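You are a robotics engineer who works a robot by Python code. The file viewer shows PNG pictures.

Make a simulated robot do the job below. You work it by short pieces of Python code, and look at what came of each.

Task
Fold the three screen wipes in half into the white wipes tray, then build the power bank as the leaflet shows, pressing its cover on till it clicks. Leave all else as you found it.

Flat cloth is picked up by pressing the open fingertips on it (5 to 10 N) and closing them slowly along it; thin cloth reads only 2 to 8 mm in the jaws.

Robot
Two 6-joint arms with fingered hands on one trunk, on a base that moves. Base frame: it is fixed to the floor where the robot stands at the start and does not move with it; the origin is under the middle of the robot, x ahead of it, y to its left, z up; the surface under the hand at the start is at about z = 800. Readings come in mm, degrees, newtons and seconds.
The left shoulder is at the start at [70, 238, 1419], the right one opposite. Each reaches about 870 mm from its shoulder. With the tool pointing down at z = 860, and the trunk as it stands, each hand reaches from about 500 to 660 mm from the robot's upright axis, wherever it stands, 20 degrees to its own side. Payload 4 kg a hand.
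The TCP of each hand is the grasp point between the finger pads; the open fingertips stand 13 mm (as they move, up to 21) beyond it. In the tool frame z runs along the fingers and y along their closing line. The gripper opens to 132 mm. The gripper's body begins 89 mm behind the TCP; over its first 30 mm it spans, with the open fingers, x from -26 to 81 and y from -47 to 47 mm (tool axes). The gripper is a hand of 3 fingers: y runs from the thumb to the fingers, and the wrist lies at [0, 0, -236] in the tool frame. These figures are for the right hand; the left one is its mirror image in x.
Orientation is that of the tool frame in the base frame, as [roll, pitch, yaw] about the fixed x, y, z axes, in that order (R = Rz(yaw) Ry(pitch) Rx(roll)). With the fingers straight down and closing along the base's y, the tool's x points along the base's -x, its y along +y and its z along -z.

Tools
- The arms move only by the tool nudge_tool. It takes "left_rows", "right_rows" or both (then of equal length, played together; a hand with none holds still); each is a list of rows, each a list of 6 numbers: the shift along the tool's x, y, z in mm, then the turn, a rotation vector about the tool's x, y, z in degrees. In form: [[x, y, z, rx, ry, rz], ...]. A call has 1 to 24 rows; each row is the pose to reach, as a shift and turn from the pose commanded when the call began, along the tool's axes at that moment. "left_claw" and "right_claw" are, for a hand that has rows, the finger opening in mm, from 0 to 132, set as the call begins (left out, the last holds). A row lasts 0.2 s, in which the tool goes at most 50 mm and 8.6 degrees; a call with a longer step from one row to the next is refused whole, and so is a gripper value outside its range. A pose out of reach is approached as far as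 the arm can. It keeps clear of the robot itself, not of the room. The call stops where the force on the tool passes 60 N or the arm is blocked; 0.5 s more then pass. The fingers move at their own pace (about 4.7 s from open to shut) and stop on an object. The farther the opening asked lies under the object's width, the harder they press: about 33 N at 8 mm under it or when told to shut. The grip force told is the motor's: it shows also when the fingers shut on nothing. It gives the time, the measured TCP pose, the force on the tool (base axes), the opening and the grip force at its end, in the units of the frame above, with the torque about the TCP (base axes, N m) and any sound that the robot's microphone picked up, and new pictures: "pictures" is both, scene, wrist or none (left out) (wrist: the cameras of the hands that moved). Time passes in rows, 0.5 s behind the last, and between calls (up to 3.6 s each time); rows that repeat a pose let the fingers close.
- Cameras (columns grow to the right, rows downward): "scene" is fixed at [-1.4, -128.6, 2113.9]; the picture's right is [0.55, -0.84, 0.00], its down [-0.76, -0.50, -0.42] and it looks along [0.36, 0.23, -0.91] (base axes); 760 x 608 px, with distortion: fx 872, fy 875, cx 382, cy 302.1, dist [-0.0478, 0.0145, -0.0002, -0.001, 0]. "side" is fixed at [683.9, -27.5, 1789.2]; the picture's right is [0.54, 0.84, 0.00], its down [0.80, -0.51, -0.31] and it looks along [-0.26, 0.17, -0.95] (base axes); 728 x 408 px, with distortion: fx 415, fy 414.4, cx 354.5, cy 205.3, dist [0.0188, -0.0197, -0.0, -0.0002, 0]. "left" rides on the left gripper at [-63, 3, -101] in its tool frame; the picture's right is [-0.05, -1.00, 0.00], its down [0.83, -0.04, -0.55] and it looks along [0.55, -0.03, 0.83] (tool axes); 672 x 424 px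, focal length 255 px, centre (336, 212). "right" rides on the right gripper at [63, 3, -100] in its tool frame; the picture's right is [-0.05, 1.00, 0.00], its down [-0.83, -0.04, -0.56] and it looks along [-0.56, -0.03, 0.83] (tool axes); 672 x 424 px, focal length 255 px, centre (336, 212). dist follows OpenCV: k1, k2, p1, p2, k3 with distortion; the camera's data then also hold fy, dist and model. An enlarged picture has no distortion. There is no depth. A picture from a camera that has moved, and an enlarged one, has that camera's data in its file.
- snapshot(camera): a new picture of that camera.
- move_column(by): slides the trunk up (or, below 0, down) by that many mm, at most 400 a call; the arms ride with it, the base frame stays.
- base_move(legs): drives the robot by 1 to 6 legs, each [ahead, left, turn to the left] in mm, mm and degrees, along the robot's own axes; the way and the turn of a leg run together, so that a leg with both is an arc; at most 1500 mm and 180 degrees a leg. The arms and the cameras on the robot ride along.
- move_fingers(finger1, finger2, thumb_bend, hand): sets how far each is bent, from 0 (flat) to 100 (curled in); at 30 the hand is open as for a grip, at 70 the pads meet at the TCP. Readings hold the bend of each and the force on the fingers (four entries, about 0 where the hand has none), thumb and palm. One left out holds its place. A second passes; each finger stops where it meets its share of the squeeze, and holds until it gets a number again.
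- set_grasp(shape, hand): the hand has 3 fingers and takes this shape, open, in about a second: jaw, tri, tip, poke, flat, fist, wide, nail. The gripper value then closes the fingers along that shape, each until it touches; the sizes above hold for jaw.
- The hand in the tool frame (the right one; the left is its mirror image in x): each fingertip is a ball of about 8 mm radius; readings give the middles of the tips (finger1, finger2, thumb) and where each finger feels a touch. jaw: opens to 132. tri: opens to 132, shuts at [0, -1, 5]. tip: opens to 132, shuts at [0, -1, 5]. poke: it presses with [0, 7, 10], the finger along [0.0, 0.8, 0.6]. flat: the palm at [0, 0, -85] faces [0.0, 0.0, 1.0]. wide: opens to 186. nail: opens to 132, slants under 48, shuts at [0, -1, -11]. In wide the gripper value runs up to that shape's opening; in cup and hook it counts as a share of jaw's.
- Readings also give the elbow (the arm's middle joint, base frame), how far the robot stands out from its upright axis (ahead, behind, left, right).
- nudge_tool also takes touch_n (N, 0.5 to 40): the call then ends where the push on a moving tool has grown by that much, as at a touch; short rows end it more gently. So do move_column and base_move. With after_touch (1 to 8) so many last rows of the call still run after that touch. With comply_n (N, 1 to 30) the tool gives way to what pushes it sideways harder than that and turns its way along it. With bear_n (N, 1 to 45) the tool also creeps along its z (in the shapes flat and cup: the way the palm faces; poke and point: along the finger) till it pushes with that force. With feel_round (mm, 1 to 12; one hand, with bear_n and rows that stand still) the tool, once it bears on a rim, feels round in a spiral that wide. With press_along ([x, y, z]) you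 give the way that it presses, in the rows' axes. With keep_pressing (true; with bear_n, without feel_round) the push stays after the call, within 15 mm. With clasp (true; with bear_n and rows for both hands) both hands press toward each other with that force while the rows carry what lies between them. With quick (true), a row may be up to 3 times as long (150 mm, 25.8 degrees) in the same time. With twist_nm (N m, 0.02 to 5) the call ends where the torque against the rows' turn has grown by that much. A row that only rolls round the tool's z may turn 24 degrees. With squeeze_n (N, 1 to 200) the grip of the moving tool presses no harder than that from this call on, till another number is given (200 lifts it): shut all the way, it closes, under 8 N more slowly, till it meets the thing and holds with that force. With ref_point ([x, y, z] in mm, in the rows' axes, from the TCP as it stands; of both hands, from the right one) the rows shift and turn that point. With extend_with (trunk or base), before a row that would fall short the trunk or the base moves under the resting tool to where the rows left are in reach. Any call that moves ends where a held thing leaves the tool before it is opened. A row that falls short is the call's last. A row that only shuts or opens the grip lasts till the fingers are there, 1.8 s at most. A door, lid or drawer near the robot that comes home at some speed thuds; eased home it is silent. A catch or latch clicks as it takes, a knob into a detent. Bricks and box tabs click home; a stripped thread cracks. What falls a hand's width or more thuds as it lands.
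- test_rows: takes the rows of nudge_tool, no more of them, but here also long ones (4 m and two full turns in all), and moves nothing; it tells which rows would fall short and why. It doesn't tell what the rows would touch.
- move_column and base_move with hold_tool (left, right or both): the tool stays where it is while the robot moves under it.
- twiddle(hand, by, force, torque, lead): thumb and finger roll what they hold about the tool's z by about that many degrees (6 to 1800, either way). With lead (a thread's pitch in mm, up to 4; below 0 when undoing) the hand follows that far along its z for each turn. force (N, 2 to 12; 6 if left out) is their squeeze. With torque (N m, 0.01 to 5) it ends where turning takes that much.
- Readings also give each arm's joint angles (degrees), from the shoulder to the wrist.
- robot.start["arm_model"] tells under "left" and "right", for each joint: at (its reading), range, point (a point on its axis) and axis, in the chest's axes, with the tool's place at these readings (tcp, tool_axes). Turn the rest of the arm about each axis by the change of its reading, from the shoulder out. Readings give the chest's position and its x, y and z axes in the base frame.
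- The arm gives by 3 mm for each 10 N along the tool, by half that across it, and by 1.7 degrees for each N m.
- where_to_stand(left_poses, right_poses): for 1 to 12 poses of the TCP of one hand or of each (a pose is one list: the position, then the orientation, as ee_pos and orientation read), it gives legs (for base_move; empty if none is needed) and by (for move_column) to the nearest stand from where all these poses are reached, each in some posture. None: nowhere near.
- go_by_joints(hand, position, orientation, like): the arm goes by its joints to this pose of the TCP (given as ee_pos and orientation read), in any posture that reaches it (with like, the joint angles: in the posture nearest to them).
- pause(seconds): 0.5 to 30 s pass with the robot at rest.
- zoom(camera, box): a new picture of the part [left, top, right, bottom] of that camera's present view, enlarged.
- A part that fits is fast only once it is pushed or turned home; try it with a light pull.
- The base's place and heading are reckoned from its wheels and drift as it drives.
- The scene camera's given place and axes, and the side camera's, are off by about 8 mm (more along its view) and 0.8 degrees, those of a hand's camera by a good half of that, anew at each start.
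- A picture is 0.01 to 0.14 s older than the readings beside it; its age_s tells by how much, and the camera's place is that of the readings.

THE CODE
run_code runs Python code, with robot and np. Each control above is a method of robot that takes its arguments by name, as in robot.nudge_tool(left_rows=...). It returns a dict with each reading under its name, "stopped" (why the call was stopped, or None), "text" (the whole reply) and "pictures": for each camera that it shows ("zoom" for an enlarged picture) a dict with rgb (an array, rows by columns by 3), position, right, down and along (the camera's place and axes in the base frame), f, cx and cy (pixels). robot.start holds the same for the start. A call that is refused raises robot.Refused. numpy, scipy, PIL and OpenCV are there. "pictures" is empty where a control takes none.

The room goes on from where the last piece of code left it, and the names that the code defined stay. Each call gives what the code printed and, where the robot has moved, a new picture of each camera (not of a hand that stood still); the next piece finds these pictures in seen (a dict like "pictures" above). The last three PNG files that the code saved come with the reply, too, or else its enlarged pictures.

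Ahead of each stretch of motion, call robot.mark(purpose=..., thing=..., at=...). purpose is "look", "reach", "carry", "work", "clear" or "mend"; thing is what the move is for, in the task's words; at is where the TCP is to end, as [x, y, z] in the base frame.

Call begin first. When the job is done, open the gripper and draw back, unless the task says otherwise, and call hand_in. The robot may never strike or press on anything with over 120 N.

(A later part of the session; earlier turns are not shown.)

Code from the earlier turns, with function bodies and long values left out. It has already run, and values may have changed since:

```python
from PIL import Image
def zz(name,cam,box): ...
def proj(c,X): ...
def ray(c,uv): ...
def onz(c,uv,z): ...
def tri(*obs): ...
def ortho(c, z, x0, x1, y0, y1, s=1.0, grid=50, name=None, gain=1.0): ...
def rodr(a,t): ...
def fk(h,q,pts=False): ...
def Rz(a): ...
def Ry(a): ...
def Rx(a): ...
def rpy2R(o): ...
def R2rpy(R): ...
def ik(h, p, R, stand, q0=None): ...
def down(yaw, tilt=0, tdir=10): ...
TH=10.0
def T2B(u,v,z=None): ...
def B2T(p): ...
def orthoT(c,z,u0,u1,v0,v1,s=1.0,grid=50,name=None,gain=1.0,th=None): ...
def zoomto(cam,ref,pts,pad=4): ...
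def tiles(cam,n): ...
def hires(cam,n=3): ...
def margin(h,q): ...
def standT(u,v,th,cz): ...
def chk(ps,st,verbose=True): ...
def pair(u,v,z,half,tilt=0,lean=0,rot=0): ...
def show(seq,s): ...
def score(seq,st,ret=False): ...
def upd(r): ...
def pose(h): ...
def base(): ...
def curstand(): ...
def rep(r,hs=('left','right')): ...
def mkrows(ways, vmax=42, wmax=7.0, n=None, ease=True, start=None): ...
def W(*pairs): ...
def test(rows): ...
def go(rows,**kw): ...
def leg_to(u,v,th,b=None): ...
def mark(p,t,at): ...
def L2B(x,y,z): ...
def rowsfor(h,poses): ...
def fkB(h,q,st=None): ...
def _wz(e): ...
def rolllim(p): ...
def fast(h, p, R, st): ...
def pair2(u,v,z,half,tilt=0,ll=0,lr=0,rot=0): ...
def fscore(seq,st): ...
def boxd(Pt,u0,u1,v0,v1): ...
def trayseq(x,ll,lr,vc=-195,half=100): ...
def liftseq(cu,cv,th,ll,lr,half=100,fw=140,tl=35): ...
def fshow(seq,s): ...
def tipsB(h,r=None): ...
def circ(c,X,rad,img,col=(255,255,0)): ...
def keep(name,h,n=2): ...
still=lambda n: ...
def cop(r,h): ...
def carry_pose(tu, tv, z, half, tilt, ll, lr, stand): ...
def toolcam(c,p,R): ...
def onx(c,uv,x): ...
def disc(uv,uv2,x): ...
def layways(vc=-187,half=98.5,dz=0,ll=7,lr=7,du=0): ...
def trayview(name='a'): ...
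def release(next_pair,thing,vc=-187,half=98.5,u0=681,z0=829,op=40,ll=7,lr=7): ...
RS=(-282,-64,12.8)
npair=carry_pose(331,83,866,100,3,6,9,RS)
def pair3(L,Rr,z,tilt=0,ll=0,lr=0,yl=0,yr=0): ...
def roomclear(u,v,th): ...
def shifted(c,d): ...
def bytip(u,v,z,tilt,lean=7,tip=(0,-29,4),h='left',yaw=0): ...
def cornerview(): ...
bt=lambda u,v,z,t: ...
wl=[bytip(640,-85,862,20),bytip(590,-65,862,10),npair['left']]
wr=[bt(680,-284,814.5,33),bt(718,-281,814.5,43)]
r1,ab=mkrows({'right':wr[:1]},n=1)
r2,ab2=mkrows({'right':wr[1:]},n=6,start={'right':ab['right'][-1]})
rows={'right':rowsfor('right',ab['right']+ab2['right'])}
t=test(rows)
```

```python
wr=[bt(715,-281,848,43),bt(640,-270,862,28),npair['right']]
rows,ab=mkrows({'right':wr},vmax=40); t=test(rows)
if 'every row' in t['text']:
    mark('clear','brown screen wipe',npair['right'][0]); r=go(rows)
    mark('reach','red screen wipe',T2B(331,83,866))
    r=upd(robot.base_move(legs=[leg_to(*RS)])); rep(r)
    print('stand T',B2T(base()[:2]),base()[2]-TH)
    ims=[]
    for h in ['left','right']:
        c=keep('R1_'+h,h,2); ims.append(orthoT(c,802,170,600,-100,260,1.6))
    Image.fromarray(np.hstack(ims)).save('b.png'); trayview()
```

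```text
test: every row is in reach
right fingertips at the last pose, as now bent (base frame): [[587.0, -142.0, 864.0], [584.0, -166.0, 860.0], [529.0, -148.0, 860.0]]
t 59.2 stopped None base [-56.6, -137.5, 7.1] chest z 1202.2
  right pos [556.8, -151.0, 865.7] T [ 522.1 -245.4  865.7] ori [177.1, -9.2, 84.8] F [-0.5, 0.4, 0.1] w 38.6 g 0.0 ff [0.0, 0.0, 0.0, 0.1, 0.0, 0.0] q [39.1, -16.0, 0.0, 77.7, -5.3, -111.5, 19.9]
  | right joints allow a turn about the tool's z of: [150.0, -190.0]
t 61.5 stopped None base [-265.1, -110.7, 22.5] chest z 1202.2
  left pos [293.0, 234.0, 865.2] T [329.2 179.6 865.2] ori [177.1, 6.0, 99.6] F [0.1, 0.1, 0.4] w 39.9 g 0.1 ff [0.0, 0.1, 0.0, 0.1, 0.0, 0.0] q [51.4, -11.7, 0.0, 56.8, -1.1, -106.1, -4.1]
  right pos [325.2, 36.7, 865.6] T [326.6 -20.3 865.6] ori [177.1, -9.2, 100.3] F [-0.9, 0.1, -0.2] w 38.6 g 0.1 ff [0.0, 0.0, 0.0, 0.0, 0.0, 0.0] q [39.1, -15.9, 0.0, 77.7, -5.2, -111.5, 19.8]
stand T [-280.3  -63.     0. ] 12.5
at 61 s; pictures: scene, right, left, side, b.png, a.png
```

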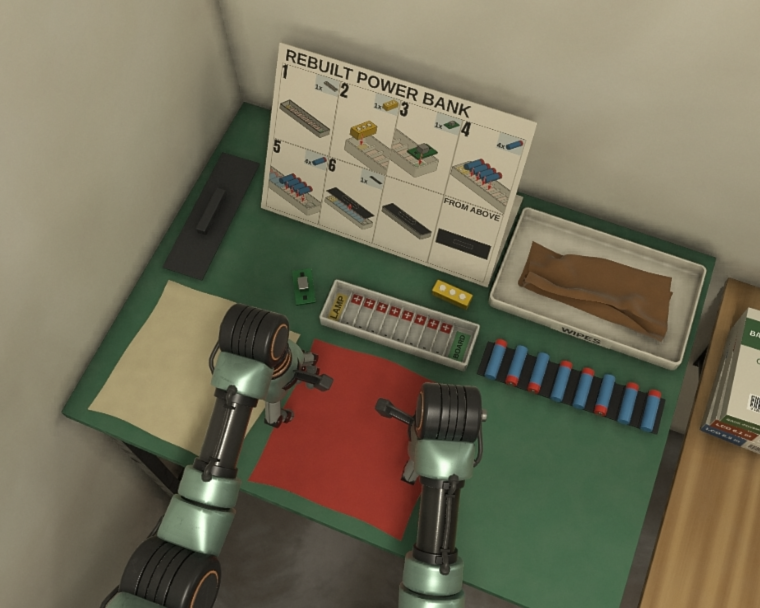

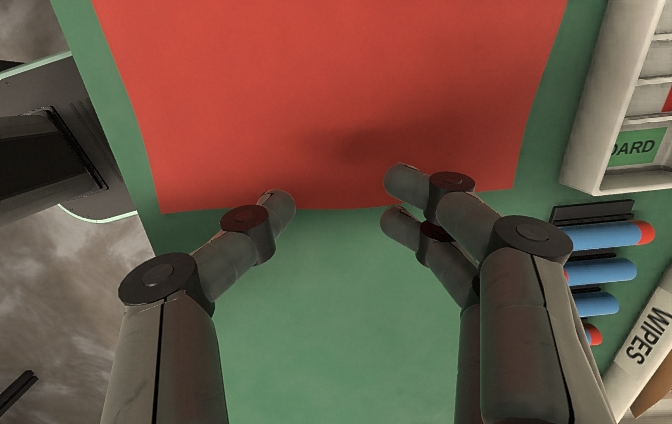

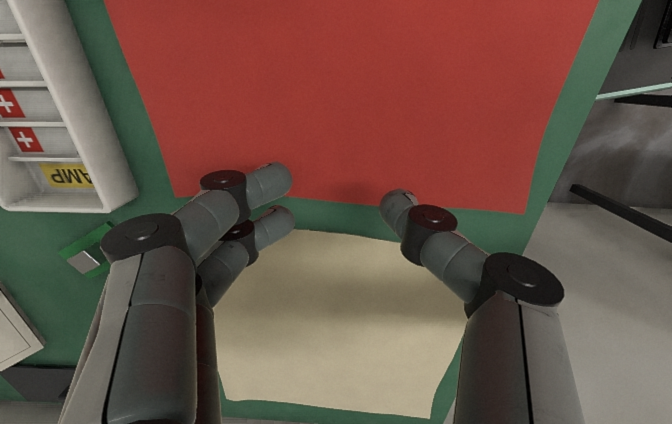

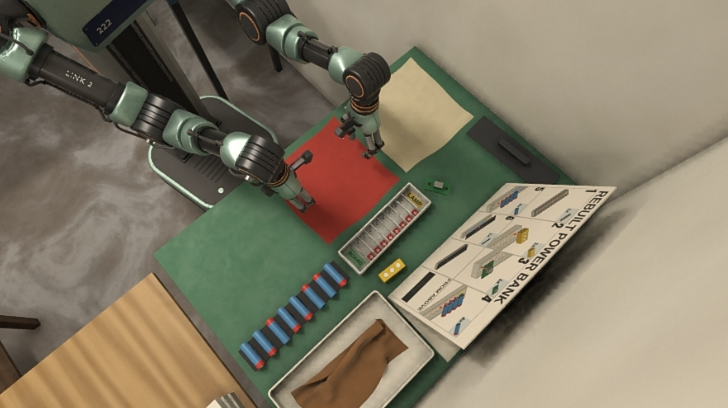

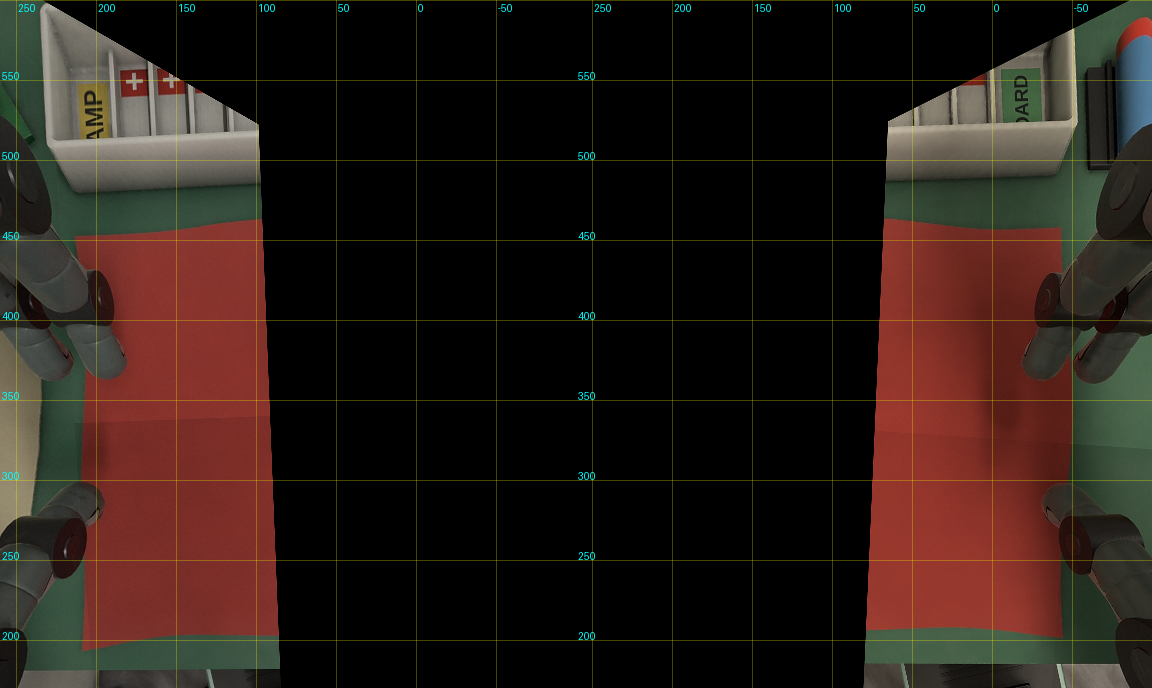

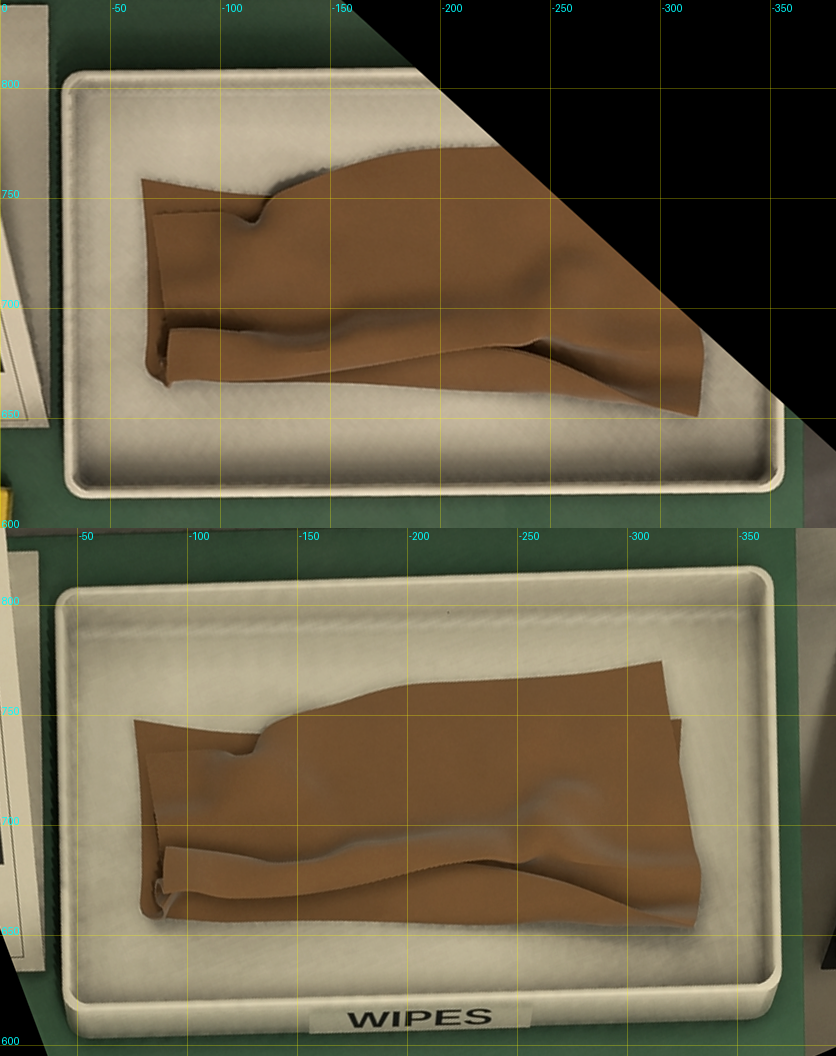

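```python
def pair4(L,Rr,z,tl,tr,ll,lr,yaw=0):
    return {'left':(T2B(L[0],L[1],z),Rz(TH+yaw)@Ry(-tl)@Rx(-ll)@down(0)),'right':(T2B(Rr[0],Rr[1],z),Rz(TH+yaw)@Ry(-tr)@Rx(lr)@down(0))}
ps=pair4((331,180),(335.5,-22),821,0.5,1.3,3,7,1.2)
print([np.array(fast(h,p,R,curstand())) for h,(p,R) in ps.items()])
rows,ab=mkrows(W(ps),vmax=22); t=test(rows)
if 'every row' in t['text']:
    mark('reach','red screen wipe',T2B(333,79,815))
    r=go(rows,left_claw=36,right_claw=35)
    r=go({'left':still(4),'right':still(4)},bear_n=9)
    for h in ['left','right']: print(h,cop(r,h),r[h+'_fingertips'])
```

```text
[array([ 53.2, -12.4,  44.6,  98.1,   3.6]), array([ 40.1, -14.4,  67.3, 104.7,   0.9])]
test: every row is in reach
left fingertips at the last pose, as now bent (base frame): [[324.0, 228.0, 817.0], [320.0, 252.0, 816.0], [266.0, 229.0, 817.0]]
right fingertips at the last pose, as now bent (base frame): [[359.0, 54.0, 818.0], [364.0, 31.0, 815.0], [306.0, 32.0, 815.0]]
t 62.6 stopped None base [-265.0, -110.8, 22.5] chest z 1202.2
  left pos [294.5, 234.5, 820.9] T [330.7 179.8 820.9] ori [179.6, 3.4, 101.0] F [-0.2, -0.3, 0.3] w 35.0 g 0.1 ff [0.1, 0.0, 0.0, 0.0, 0.1, 0.1] q [52.4, -12.2, 0.0, 46.8, -4.2, -99.3, -2.4]
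  right pos [334.1, 36.2, 821.2] T [335.3 -22.4 821.2] ori [178.7, -7.0, 101.0] F [-0.1, 0.5, 0.3] w 35.0 g 0.0 ff [0.0, 0.0, 0.1, 0.0, 0.0, 0.0] q [39.8, -14.7, 0.0, 68.7, -5.3, -105.3, 19.1]
  | left joints allow a turn about the tool's z of: [170.0, -170.0]
  | right joints allow a turn about the tool's z of: [150.0, -190.0]
t 63.6 stopped None base [-265.0, -110.8, 22.5] chest z 1202.5
  left pos [295.3, 233.9, 815.2] T [331.4 179.1 815.2] ori [179.3, 2.7, 101.0] F [-0.9, -0.2, 8.5] w 35.6 g 0.1 ff [0.0, 0.0, 0.0, 0.1, 3.4, 0.0] q [52.8, -12.4, 0.0, 44.7, -4.7, -97.4, -2.2]
  right pos [333.9, 37.3, 815.7] T [335.3 -21.2 815.7] ori [178.3, -7.1, 101.0] F [-0.7, -1.3, 8.1] w 35.0 g 0.0 ff [0.0, 0.1, 0.0, 0.0, 2.3, 0.0] q [39.7, -14.7, 0.0, 67.3, -5.4, -103.8, 19.2]
  | left joints allow a turn about the tool's z of: [170.0, -170.0]
  | right joints allow a turn about the tool's z of: [150.0, -190.0]
left [1.6 9.3] [[-12.2, 26.5, 6.4], [11.3, 25.7, 5.4], [-0.2, -27.6, 3.8]]
right [  0.  -21.3] [[12.0, 26.2, 5.1], [-11.9, 25.8, 4.8], [-0.6, -27.0, 4.2]]
at 64 s; pictures: scene, right, left, side
```

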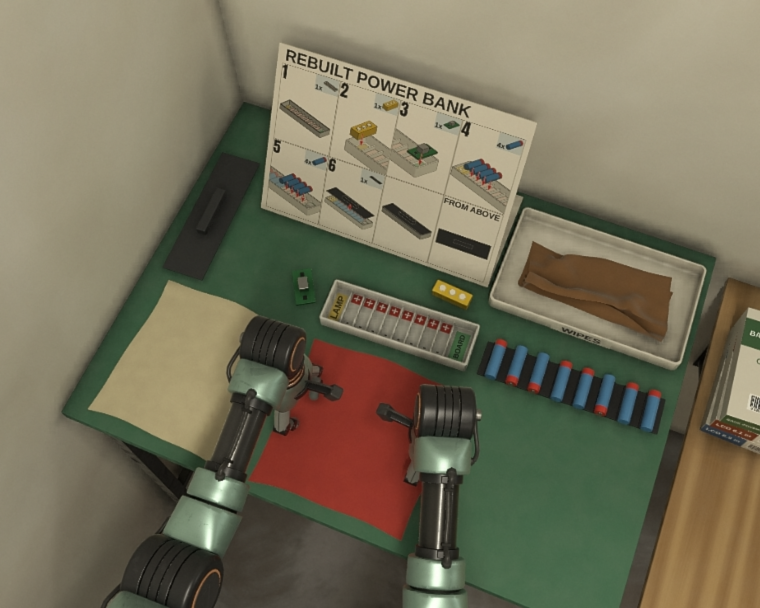

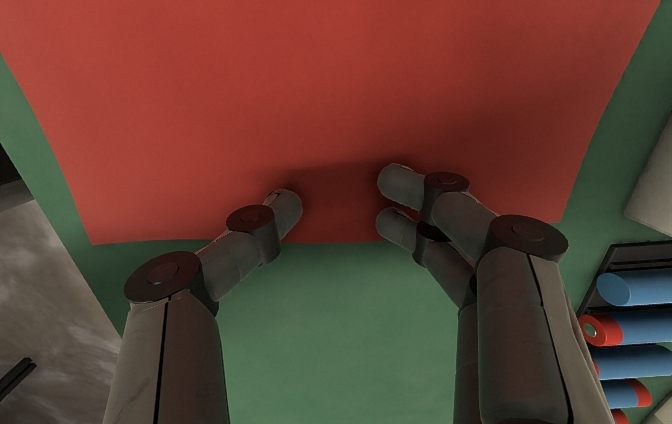

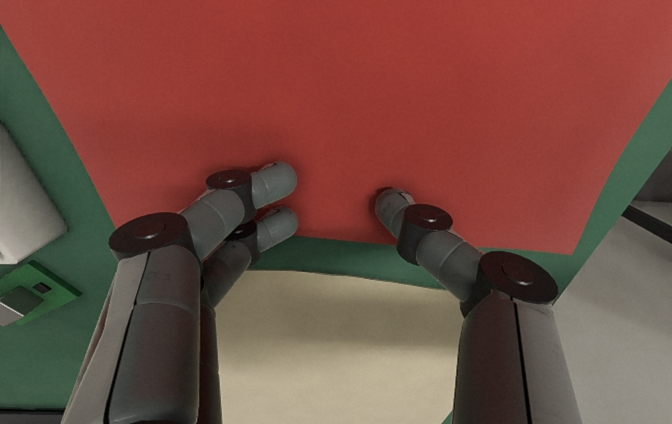

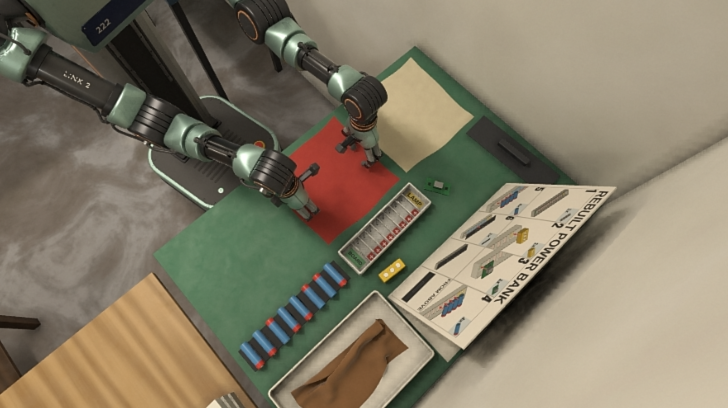

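```python
mark('work','red screen wipe',T2B(333,79,815))
r=go({'left':still(2),'right':still(2)},bear_n=8,left_claw=0,right_claw=0,squeeze_n=16)
for h in ['left','right']: print(h,r[h+'_fingertips'])
def pinchview(v0,v1,box):
    a=robot.zoom(camera='left',box=[250,110,420,260])['pictures']['zoom']; b=robot.zoom(camera='right',box=[250,110,420,260])['pictures']['zoom']
    Image.fromarray(np.clip(np.hstack([a['rgb'],b['rgb']])*1.3,0,255).astype(np.uint8)).save('a.png')
    vm=(v0+v1)/2
    cl=keep('tmpl','left',2); cr=keep('tmpr','right',2)
    z=robot.zoom(camera='side',box=box)['pictures']['zoom']
    Image.fromarray(np.hstack([orthoT(cl,802,190,480,vm+10,v1,2.2,gain=1.4),orthoT(cr,802,190,480,v0,vm-10,2.2,gain=1.4),orthoT(z,802,190,480,v0,v1,2.2,gain=1.4)])).save('b.png')
pinchview(-70,230,[255,105,415,255])
```

```text
t 66.7 stopped stopped in row 1 (right hand): the held thing left the tool; the commanded pose is now the measured one base [-265.0, -110.7, 22.5] chest z 1202.1
  left pos [295.5, 234.2, 814.8] T [331.7 179.3 814.8] ori [179.4, 3.0, 101.0] F [-0.1, -1.0, 1.3] w 0.0 g 16.2 ff [0.0, 0.0, 0.0, 0.1, 0.1, 0.0] q [52.6, -12.3, 0.0, 45.2, -4.5, -97.8, -2.3]
  right pos [335.7, 37.4, 815.2] T [337.1 -21.5 815.2] ori [178.2, -7.0, 101.1] F [-1.1, 0.3, 4.1] w 0.0 g 0.1 ff [0.1, 0.0, 0.1, 0.0, 0.0, 0.0] q [39.7, -14.6, 0.0, 67.6, -5.4, -103.8, 19.0]
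  | left joints allow a turn about the tool's z of: [170.0, -170.0]
  | right joints allow a turn about the tool's z of: [150.0, -190.0]
  | stopped in row 1 (right hand): the held thing left the tool; the commanded pose is now the measured one
left [[-11.4, 1.1, 5.1], [12.0, 13.7, 2.3], [0.0, -0.8, 1.8]]
right [[12.4, 0.9, 4.9], [-12.1, 13.4, 3.9], [-0.2, -7.5, 4.0]]
at 67 s; pictures: scene, right, left, side, a.png, b.png
```

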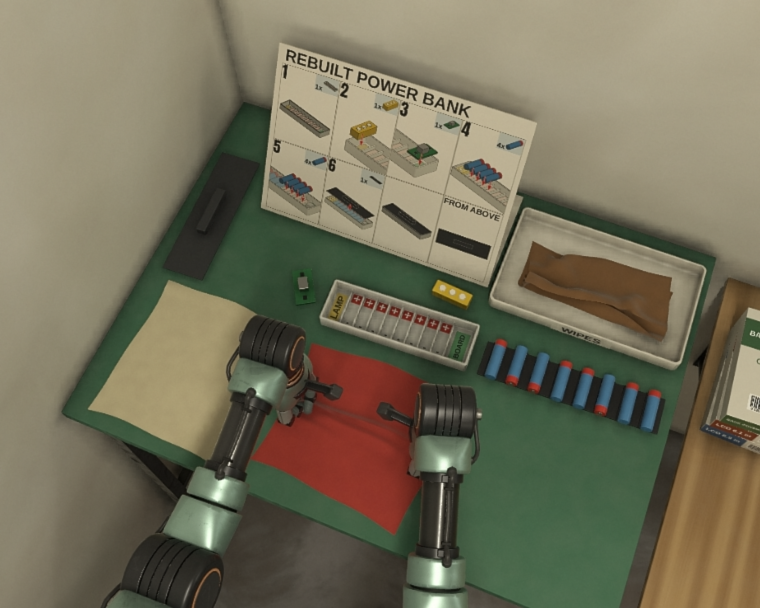

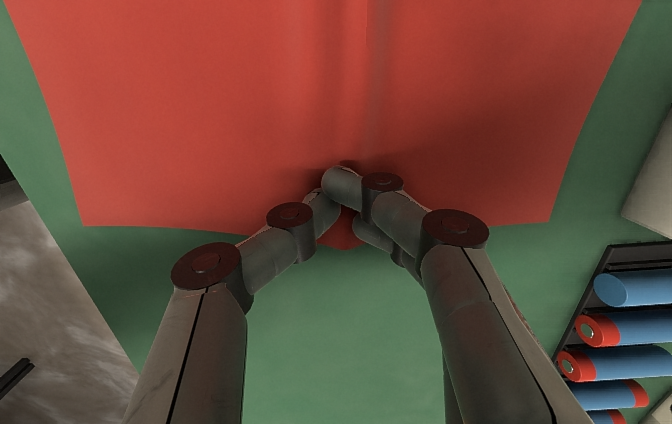

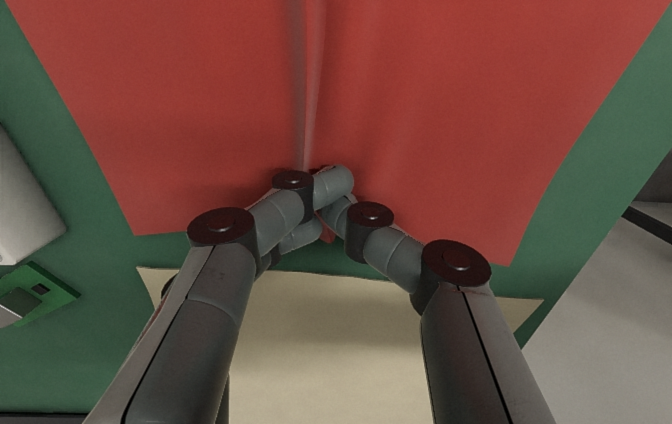

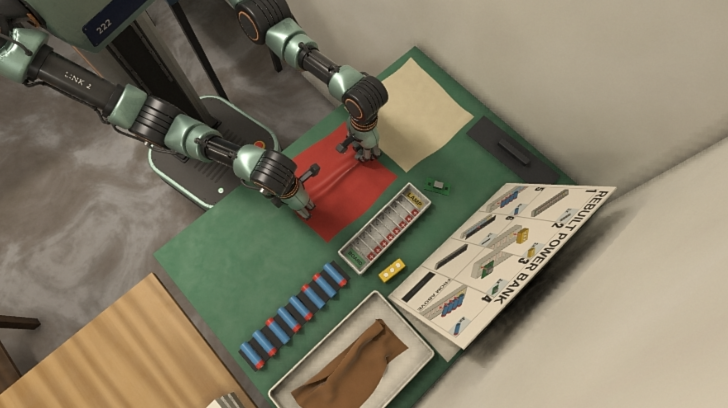

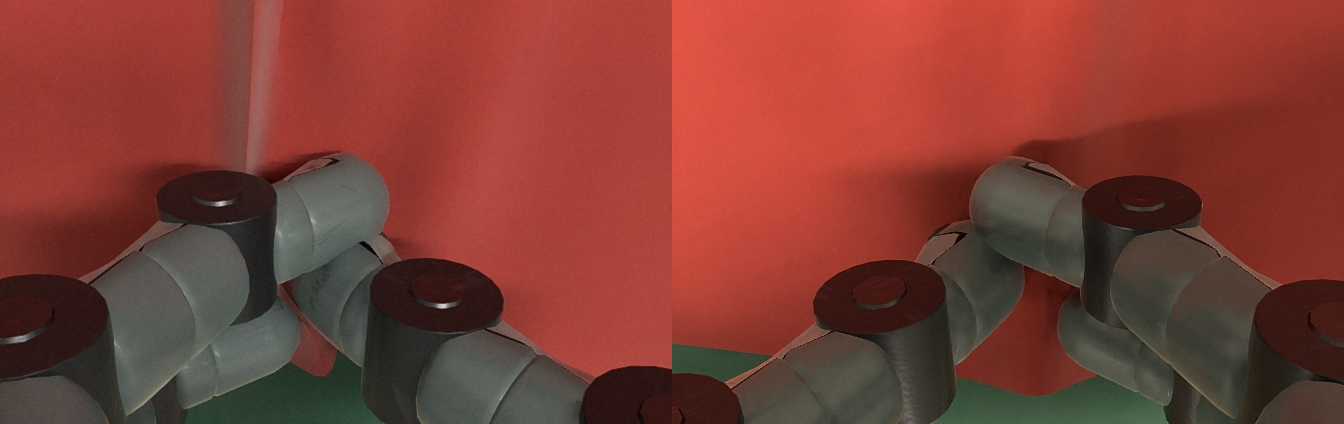

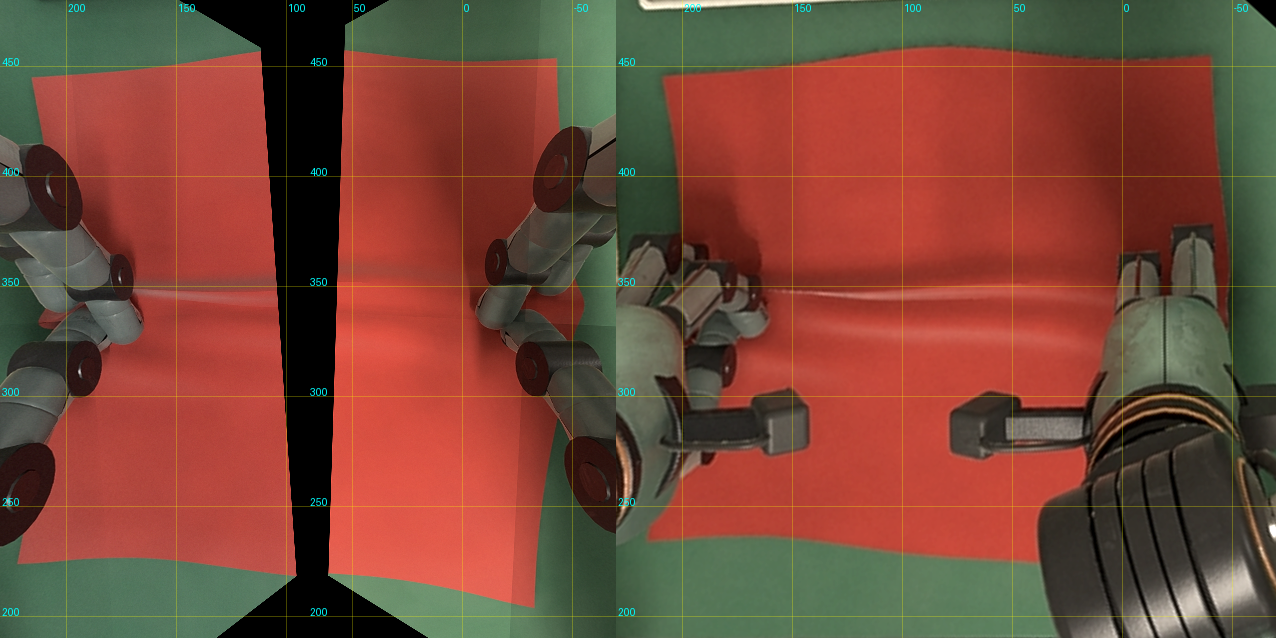

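```python
mark('mend','red screen wipe',T2B(335,-21,815))
Rr=pair4((0,0),(0,0),0,0.5,1.0,3,6,1.2)['right'][1]
p,R=pose('right')
ab=[(p+[0,0,10],R)]+[(T2B(335,-21,z),Rr) for z in (829,830,830,829,827,824,821)]
rows={'right':rowsfor('right',ab)}; t=test(rows)
if 'every row' in t['text']:
    r=go(rows,right_claw=45,squeeze_n=200)
    r=go({'right':still(4)},bear_n=9); print(cop(r,'right'),r['right_fingertips'])
    cr=keep('tmpr','right',2); _=orthoT(cr,802,190,480,-70,70,2.2,gain=1.4,name='a')
```

```text
test: every row is in reach
right fingertips at the last pose, as now bent (base frame): [[332.0, 50.0, 815.0], [350.0, 29.0, 814.0], [326.0, 37.0, 815.0]]
t 68.7 stopped None base [-265.0, -110.8, 22.5] chest z 1202.2
  right pos [333.5, 37.5, 819.2] T [334.9 -21.  819.2] ori [179.0, -6.2, 101.5] F [-0.5, 0.3, 0.2] w 44.6 g 0.0 ff [0.1, 0.0, 0.0, 0.0, 0.0, 0.0] q [40.3, -15.0, 0.0, 67.3, -6.2, -105.1, 18.7]
  | right joints allow a turn about the tool's z of: [150.0, -190.0]
t 70.0 stopped None base [-265.1, -110.8, 22.5] chest z 1202.2
  right pos [333.8, 38.3, 815.3] T [335.4 -20.2 815.3] ori [179.0, -6.0, 101.4] F [-0.9, -1.5, 9.5] w 45.5 g 0.1 ff [0.0, 0.1, 0.0, 0.0, 0.4, 0.0] q [40.6, -15.0, 0.0, 65.8, -6.4, -104.1, 19.0]
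  | right joints allow a turn about the tool's z of: [150.0, -190.0]
[  1.9 -19.6] [[12.5, 29.8, 5.5], [-11.9, 30.2, 5.7], [-0.8, -32.9, 4.2]]
at 70 s; pictures: scene, right, side, a.png
```

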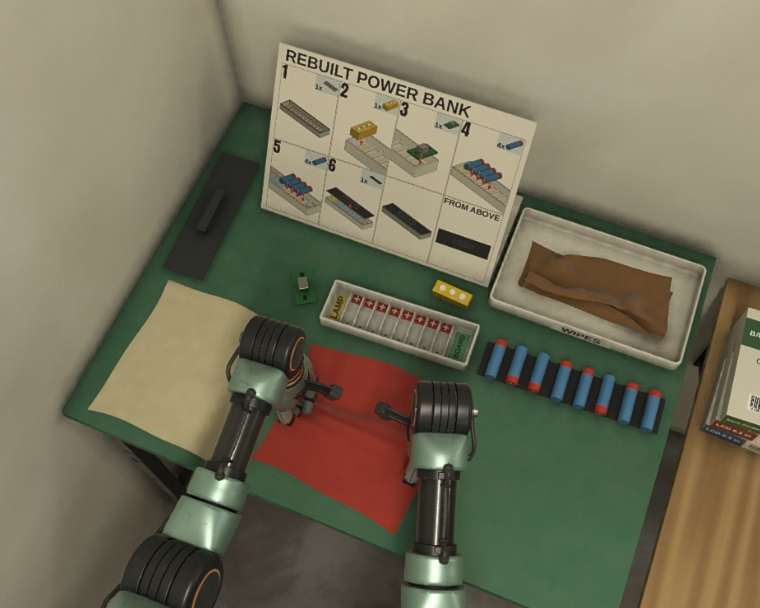

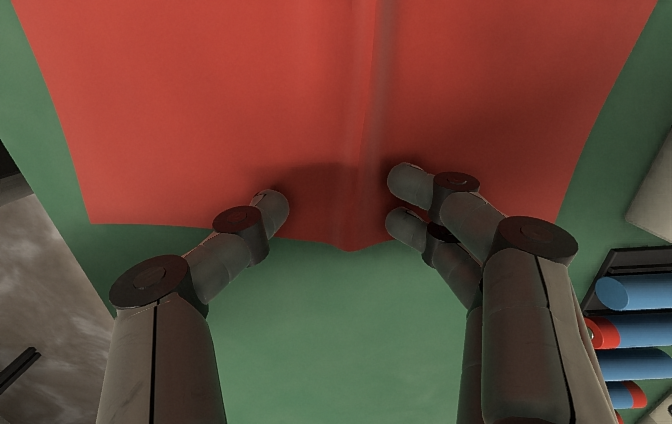

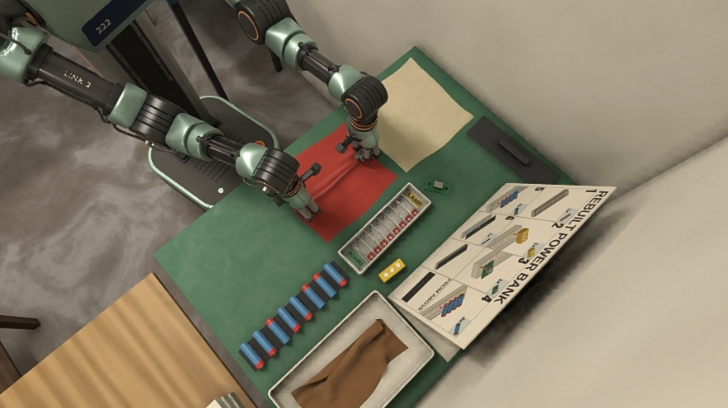

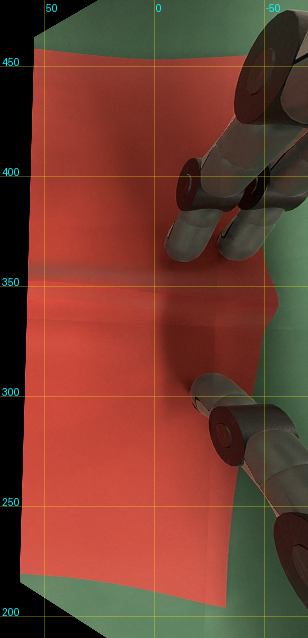

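```python
r=go({'right':still(2)},bear_n=9,right_claw=0)
print(r['right_fingertips'])
pinchview(-70,230,[255,105,415,255])
```

```text
t 72.8 stopped None base [-265.1, -110.7, 22.5] chest z 1202.2
  right pos [333.2, 39.7, 812.8] T [335.  -18.8 812.8] ori [179.1, -6.2, 101.5] F [-0.5, 2.0, 5.4] w 8.6 g 33.0 ff [0.1, 0.0, 0.1, 0.1, 0.0, 0.0] q [40.4, -15.0, 0.0, 65.7, -6.1, -103.9, 19.0]
  | right joints allow a turn about the tool's z of: [150.0, -190.0]
[[12.8, -7.8, 0.9], [-12.1, 8.1, 1.5], [-0.6, -6.0, -1.8]]
at 73 s; pictures: scene, right, side, a.png, b.png
```

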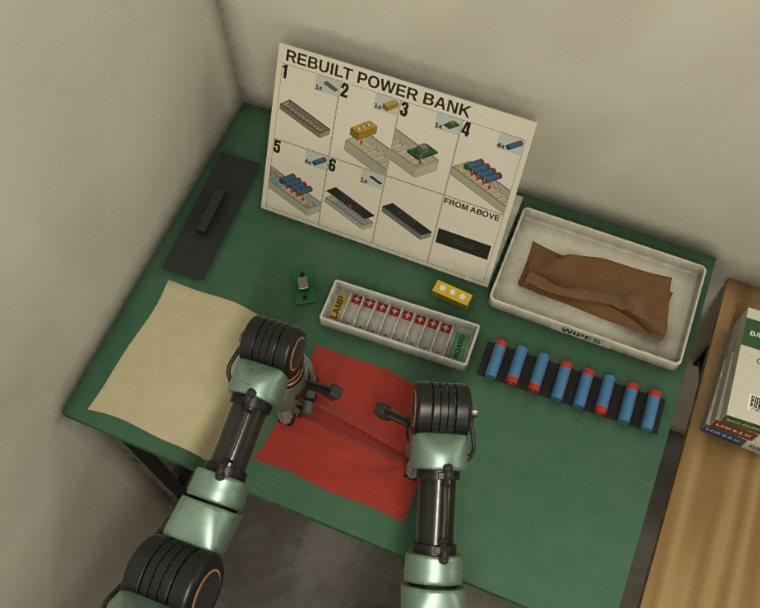

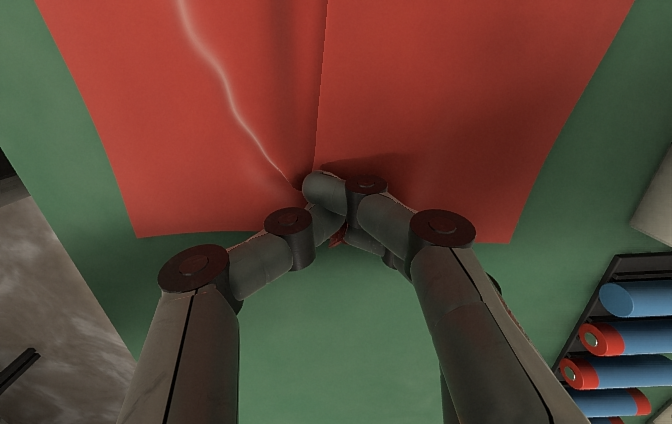

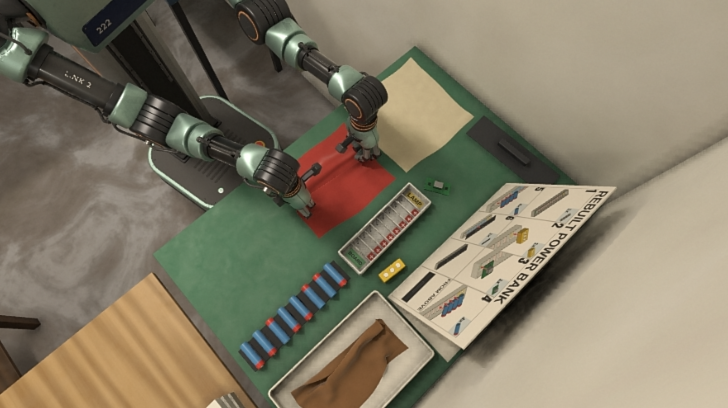

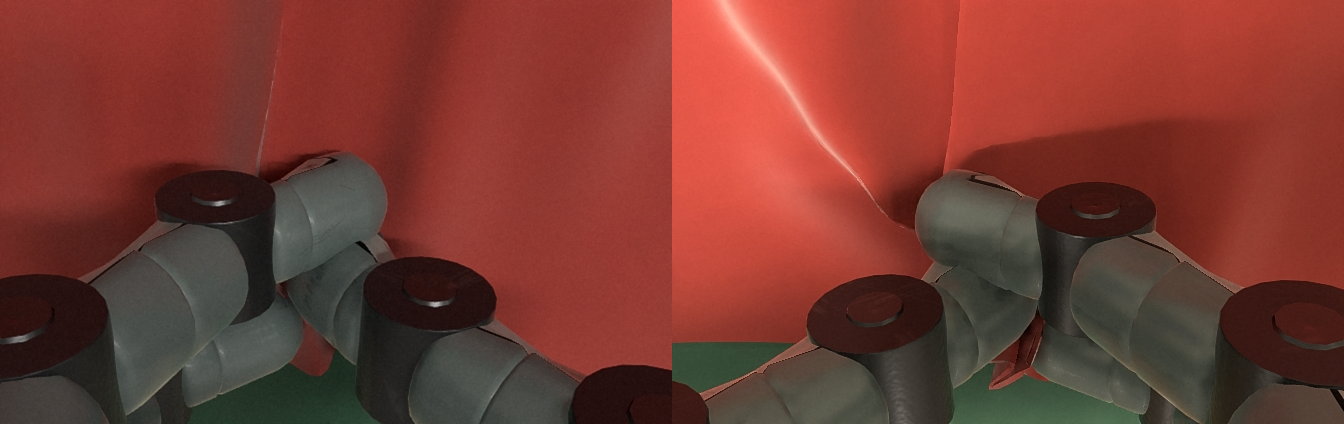

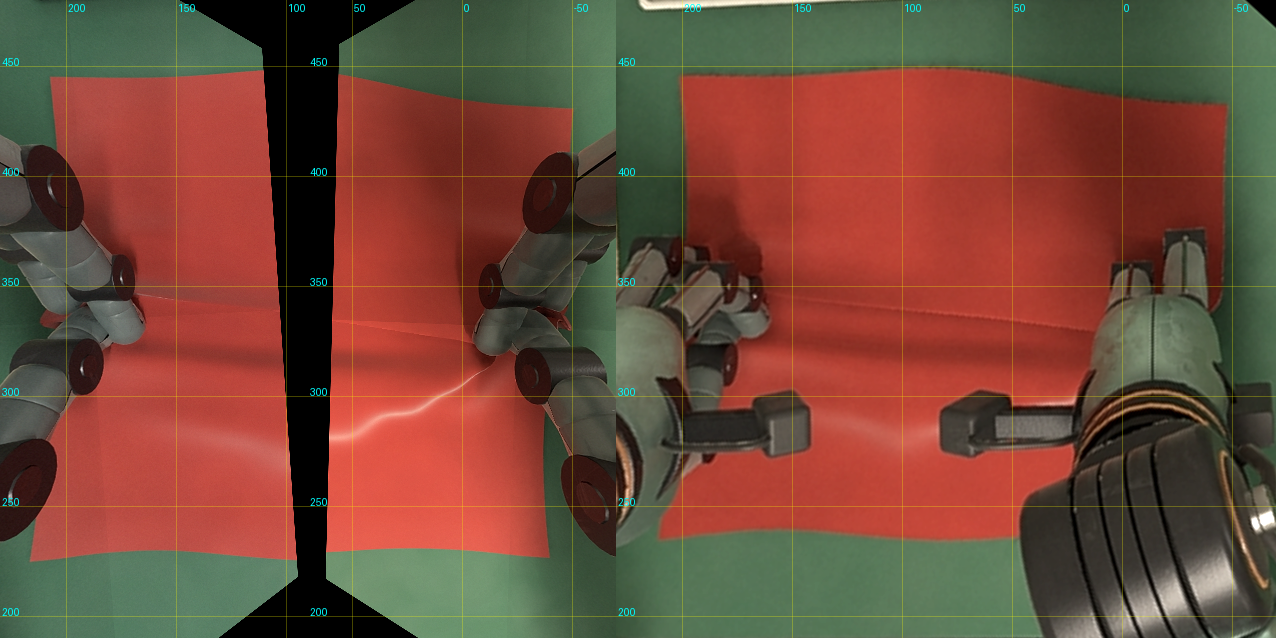

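```python
TS=(-63,-118,-4.0); print('clear',roomclear(*TS))
def layways(vc=-187,half=99,dz=0,ll=6,lr=7,du=0):
    return [pair2(u+du,vc,z+dz,half,t,ll,lr) for u,z,t in [(780,964,52),(796,940,57),(786,916,55),(735,876,42),(670,843,23)]]
fshow(layways(),(*TS,1202))
cp=carry_pose(700,-192,968,99,36,6,7,TS)
ways=W(pair2(338,80,865,99,2,4,7,2),pair2(385,86,922,99,14,5,7,8),cp)
rows,ab=mkrows(ways,vmax=24,wmax=5)
print(len(rows['left'])); t=test(rows)
if 'every row' in t['text']:
    mark('work','red screen wipe',(cp['left'][0]+cp['right'][0])/2)
    r=go(rows)
    zz('a','side',[270,140,450,300]); zz('b','scene',[330,250,560,440])
```

```text
clear 36.71750465312053
    [('l', array([ 56.7, -14.4,  47.1,  52.7,   4.3])), ('r', array([59.8, -8.7, 42.2, 50.4,  3. ]))]
    [('l', array([ 56.7, -13.7,  39.8,  40.7,   2.4])), ('r', array([60.6, -8.3, 33.4, 37.4,  1.1]))]
    [('l', array([ 54.6, -13.8,  40.6,  41.4,   2.6])), ('r', array([58.3, -8.3, 34.6, 38.4,  1.3]))]
    [('l', array([ 49.6, -14.7,  49.4,  57.8,   3.3])), ('r', array([52.5, -8.7, 45.4, 56.3,  3.8]))]
    [('l', array([ 50. , -14.8,  50.3,  77.5,   3.3])), ('r', array([52.8, -8.8, 46.4, 76.5,  4.1]))]
12
test: every row is in reach
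left fingertips at the last pose, as now bent (base frame): [[416.0, 243.0, 964.0], [414.0, 269.0, 972.0], [409.0, 253.0, 965.0]]
right fingertips at the last pose, as now bent (base frame): [[484.0, 82.0, 960.0], [508.0, 67.0, 967.0], [490.0, 71.0, 962.0]]
t 75.8 stopped None base [-265.0, -110.8, 22.5] chest z 1202.1
  left pos [407.5, 251.9, 966.8] T [445.1 177.3 966.8] ori [143.8, 4.7, 112.8] F [-0.4, -0.1, 0.1] w 0.0 g 16.0 ff [0.0, 0.1, 0.1, 0.0, 0.1, 0.1] q [52.0, -17.4, 0.0, 65.1, -13.3, -81.2, 9.8]
  right pos [495.7, 73.8, 964.3] T [501.  -13.4 964.3] ori [143.7, -5.7, 120.7] F [-1.0, 1.2, -0.6] w 7.6 g 32.9 ff [0.1, 0.0, 0.1, 0.1, 0.0, 0.0] q [53.7, -9.3, 0.0, 63.3, 0.5, -80.9, -0.5]
  | left joints allow a turn about the tool's z of: [180.0, -160.0]
  | right joints allow a turn about the tool's z of: [170.0, -170.0]
at 76 s; pictures: scene, right, left, side, a.png, b.png
```

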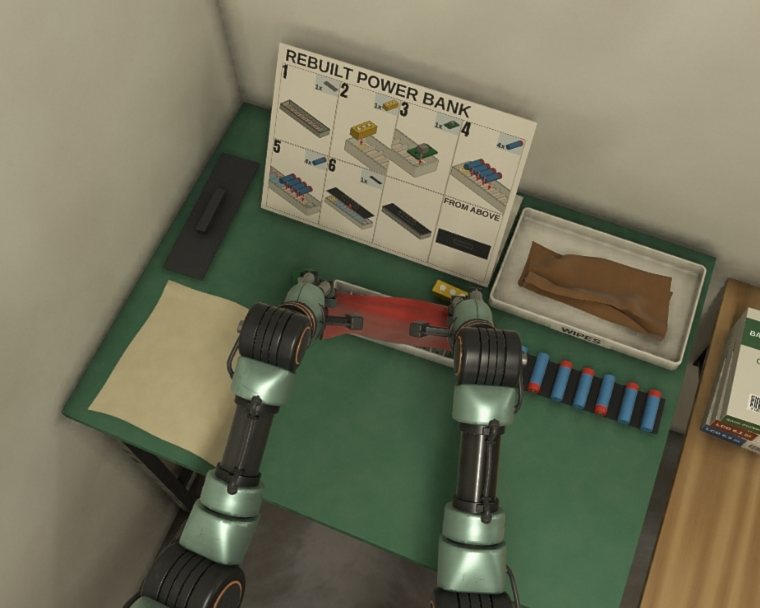

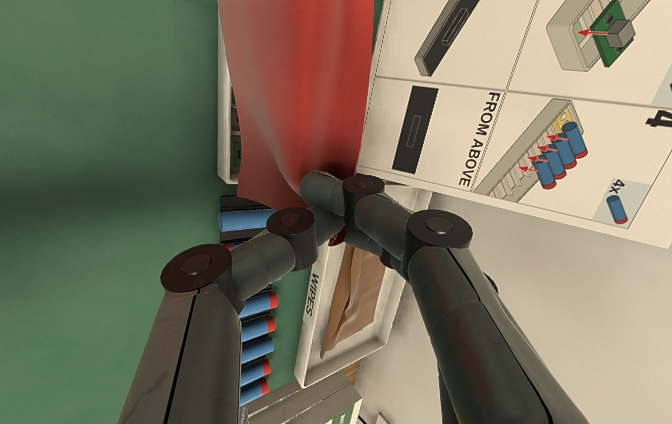

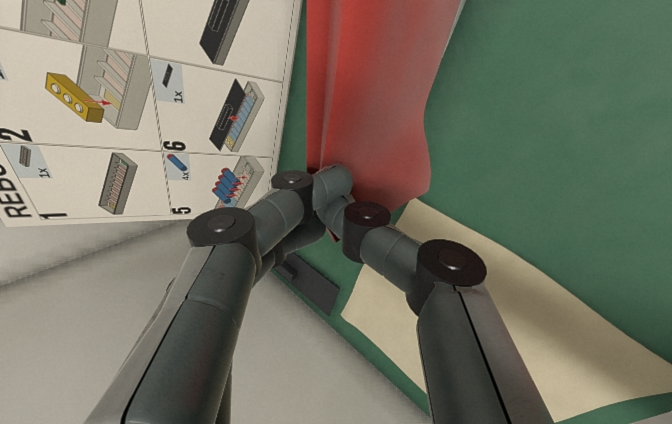

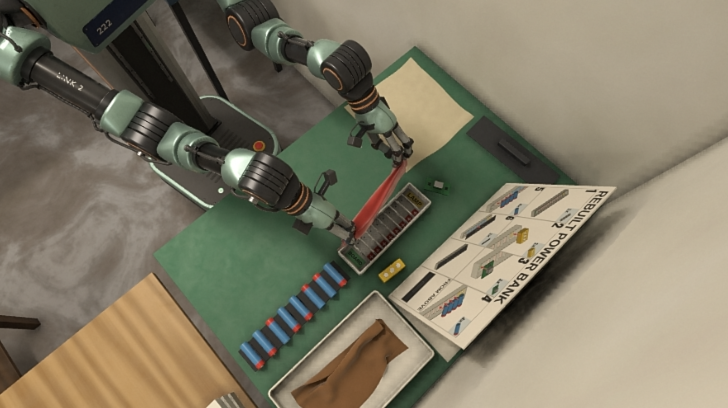

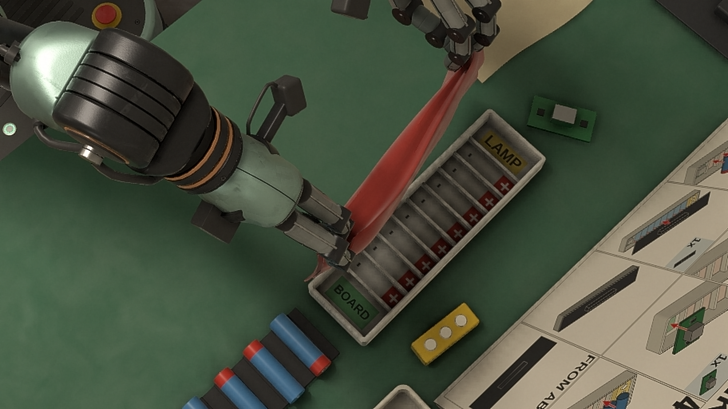

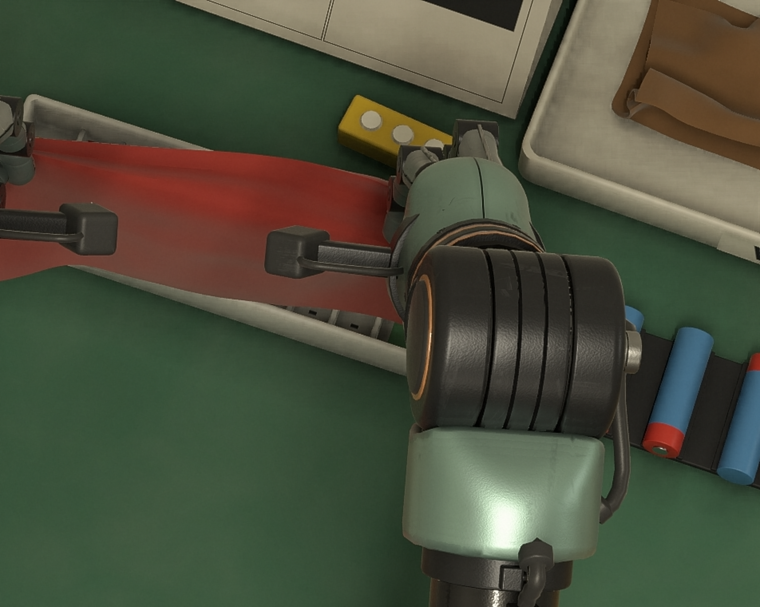

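```python
def arcpts(leg,pts,n=8):
    b=base(); loc=[(Rz(-b[2])@(np.array(p)-np.r_[b[:2],0])) for p in pts]; out=[]
    for s in np.linspace(0,1,n+1):
        a=np.radians(leg[2]*s); V=np.eye(2) if abs(a)<1e-6 else np.array([[np.sin(a),-(1-np.cos(a))],[1-np.cos(a),np.sin(a)]])/a
        d=Rz(b[2])[:2,:2]@V@np.array(leg[:2])*s+b[:2]; th=b[2]+leg[2]*s
        bt_=B2T(d)
        out.append(([B2T(Rz(th)@l+np.r_[d,0])[:2].round() for l in loc],round(roomclear(bt_[0],bt_[1],th-TH))))
    return out
leg=leg_to(*TS)
for o in arcpts(leg,[pose('left')[0]]): print(o)
mark('carry','red screen wipe',T2B(700,-192,966))
r=upd(robot.base_move(legs=[leg])); rep(r)
print('stand T',B2T(base()[:2]),base()[2]-TH)
ims=[]
for h in ['left','right']:
    c=keep('T2_'+h,h,2); ims.append(orthoT(c,830,560,900,-400,30,1.4))
Image.fromarray(np.hstack(ims)).save('a.png')
zz('b','side',[240,250,480,408]); zz('c','scene',[500,180,760,380])
lw=layways(); rows,ab=mkrows(W(*lw),vmax=22,wmax=5); print(len(rows['left'])); t=test(rows)
```

```text
([array([445., 177.])], 27)
([array([481., 148.])], 48)
([array([516., 117.])], 73)
([array([550.,  85.])], 100)
([array([583.,  51.])], 128)
([array([614.,  17.])], 115)
([array([644., -19.])], 89)
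([array([673., -56.])], 62)
([array([701., -93.])], 37)
t 78.6 stopped None base [-37.6, -128.5, 5.8] chest z 1202.1
  left pos [714.8, 23.9, 967.4] T [ 708.1 -100.6  967.4] ori [143.7, 4.7, 96.0] F [-0.5, 0.4, 0.2] w 1.7 g 0.1 ff [0.0, 0.0, 0.1, 0.0, 0.0, 0.1] q [51.9, -17.4, 0.0, 65.4, -13.3, -81.3, 9.7]
  right pos [747.7, -172.8, 964.9] T [ 706.3 -300.   964.9] ori [143.8, -5.6, 103.8] F [-0.6, 0.8, -0.5] w 7.6 g 32.6 ff [0.0, 0.1, 0.0, 0.0, 0.0, 0.0] q [53.6, -9.4, 0.0, 63.5, 0.3, -81.1, -0.5]
stand T [ -59.3 -120.     0. ] -4.2
15
test: every row is in reach
left fingertips at the last pose, as now bent (base frame): [[685.0, 19.0, 841.0], [688.0, 44.0, 843.0], [670.0, 29.0, 837.0]]
right fingertips at the last pose, as now bent (base frame): [[699.0, -155.0, 840.0], [719.0, -176.0, 843.0], [704.0, -167.0, 843.0]]
at 79 s; pictures: scene, right, left, side, a.png, b.png, c.png
```

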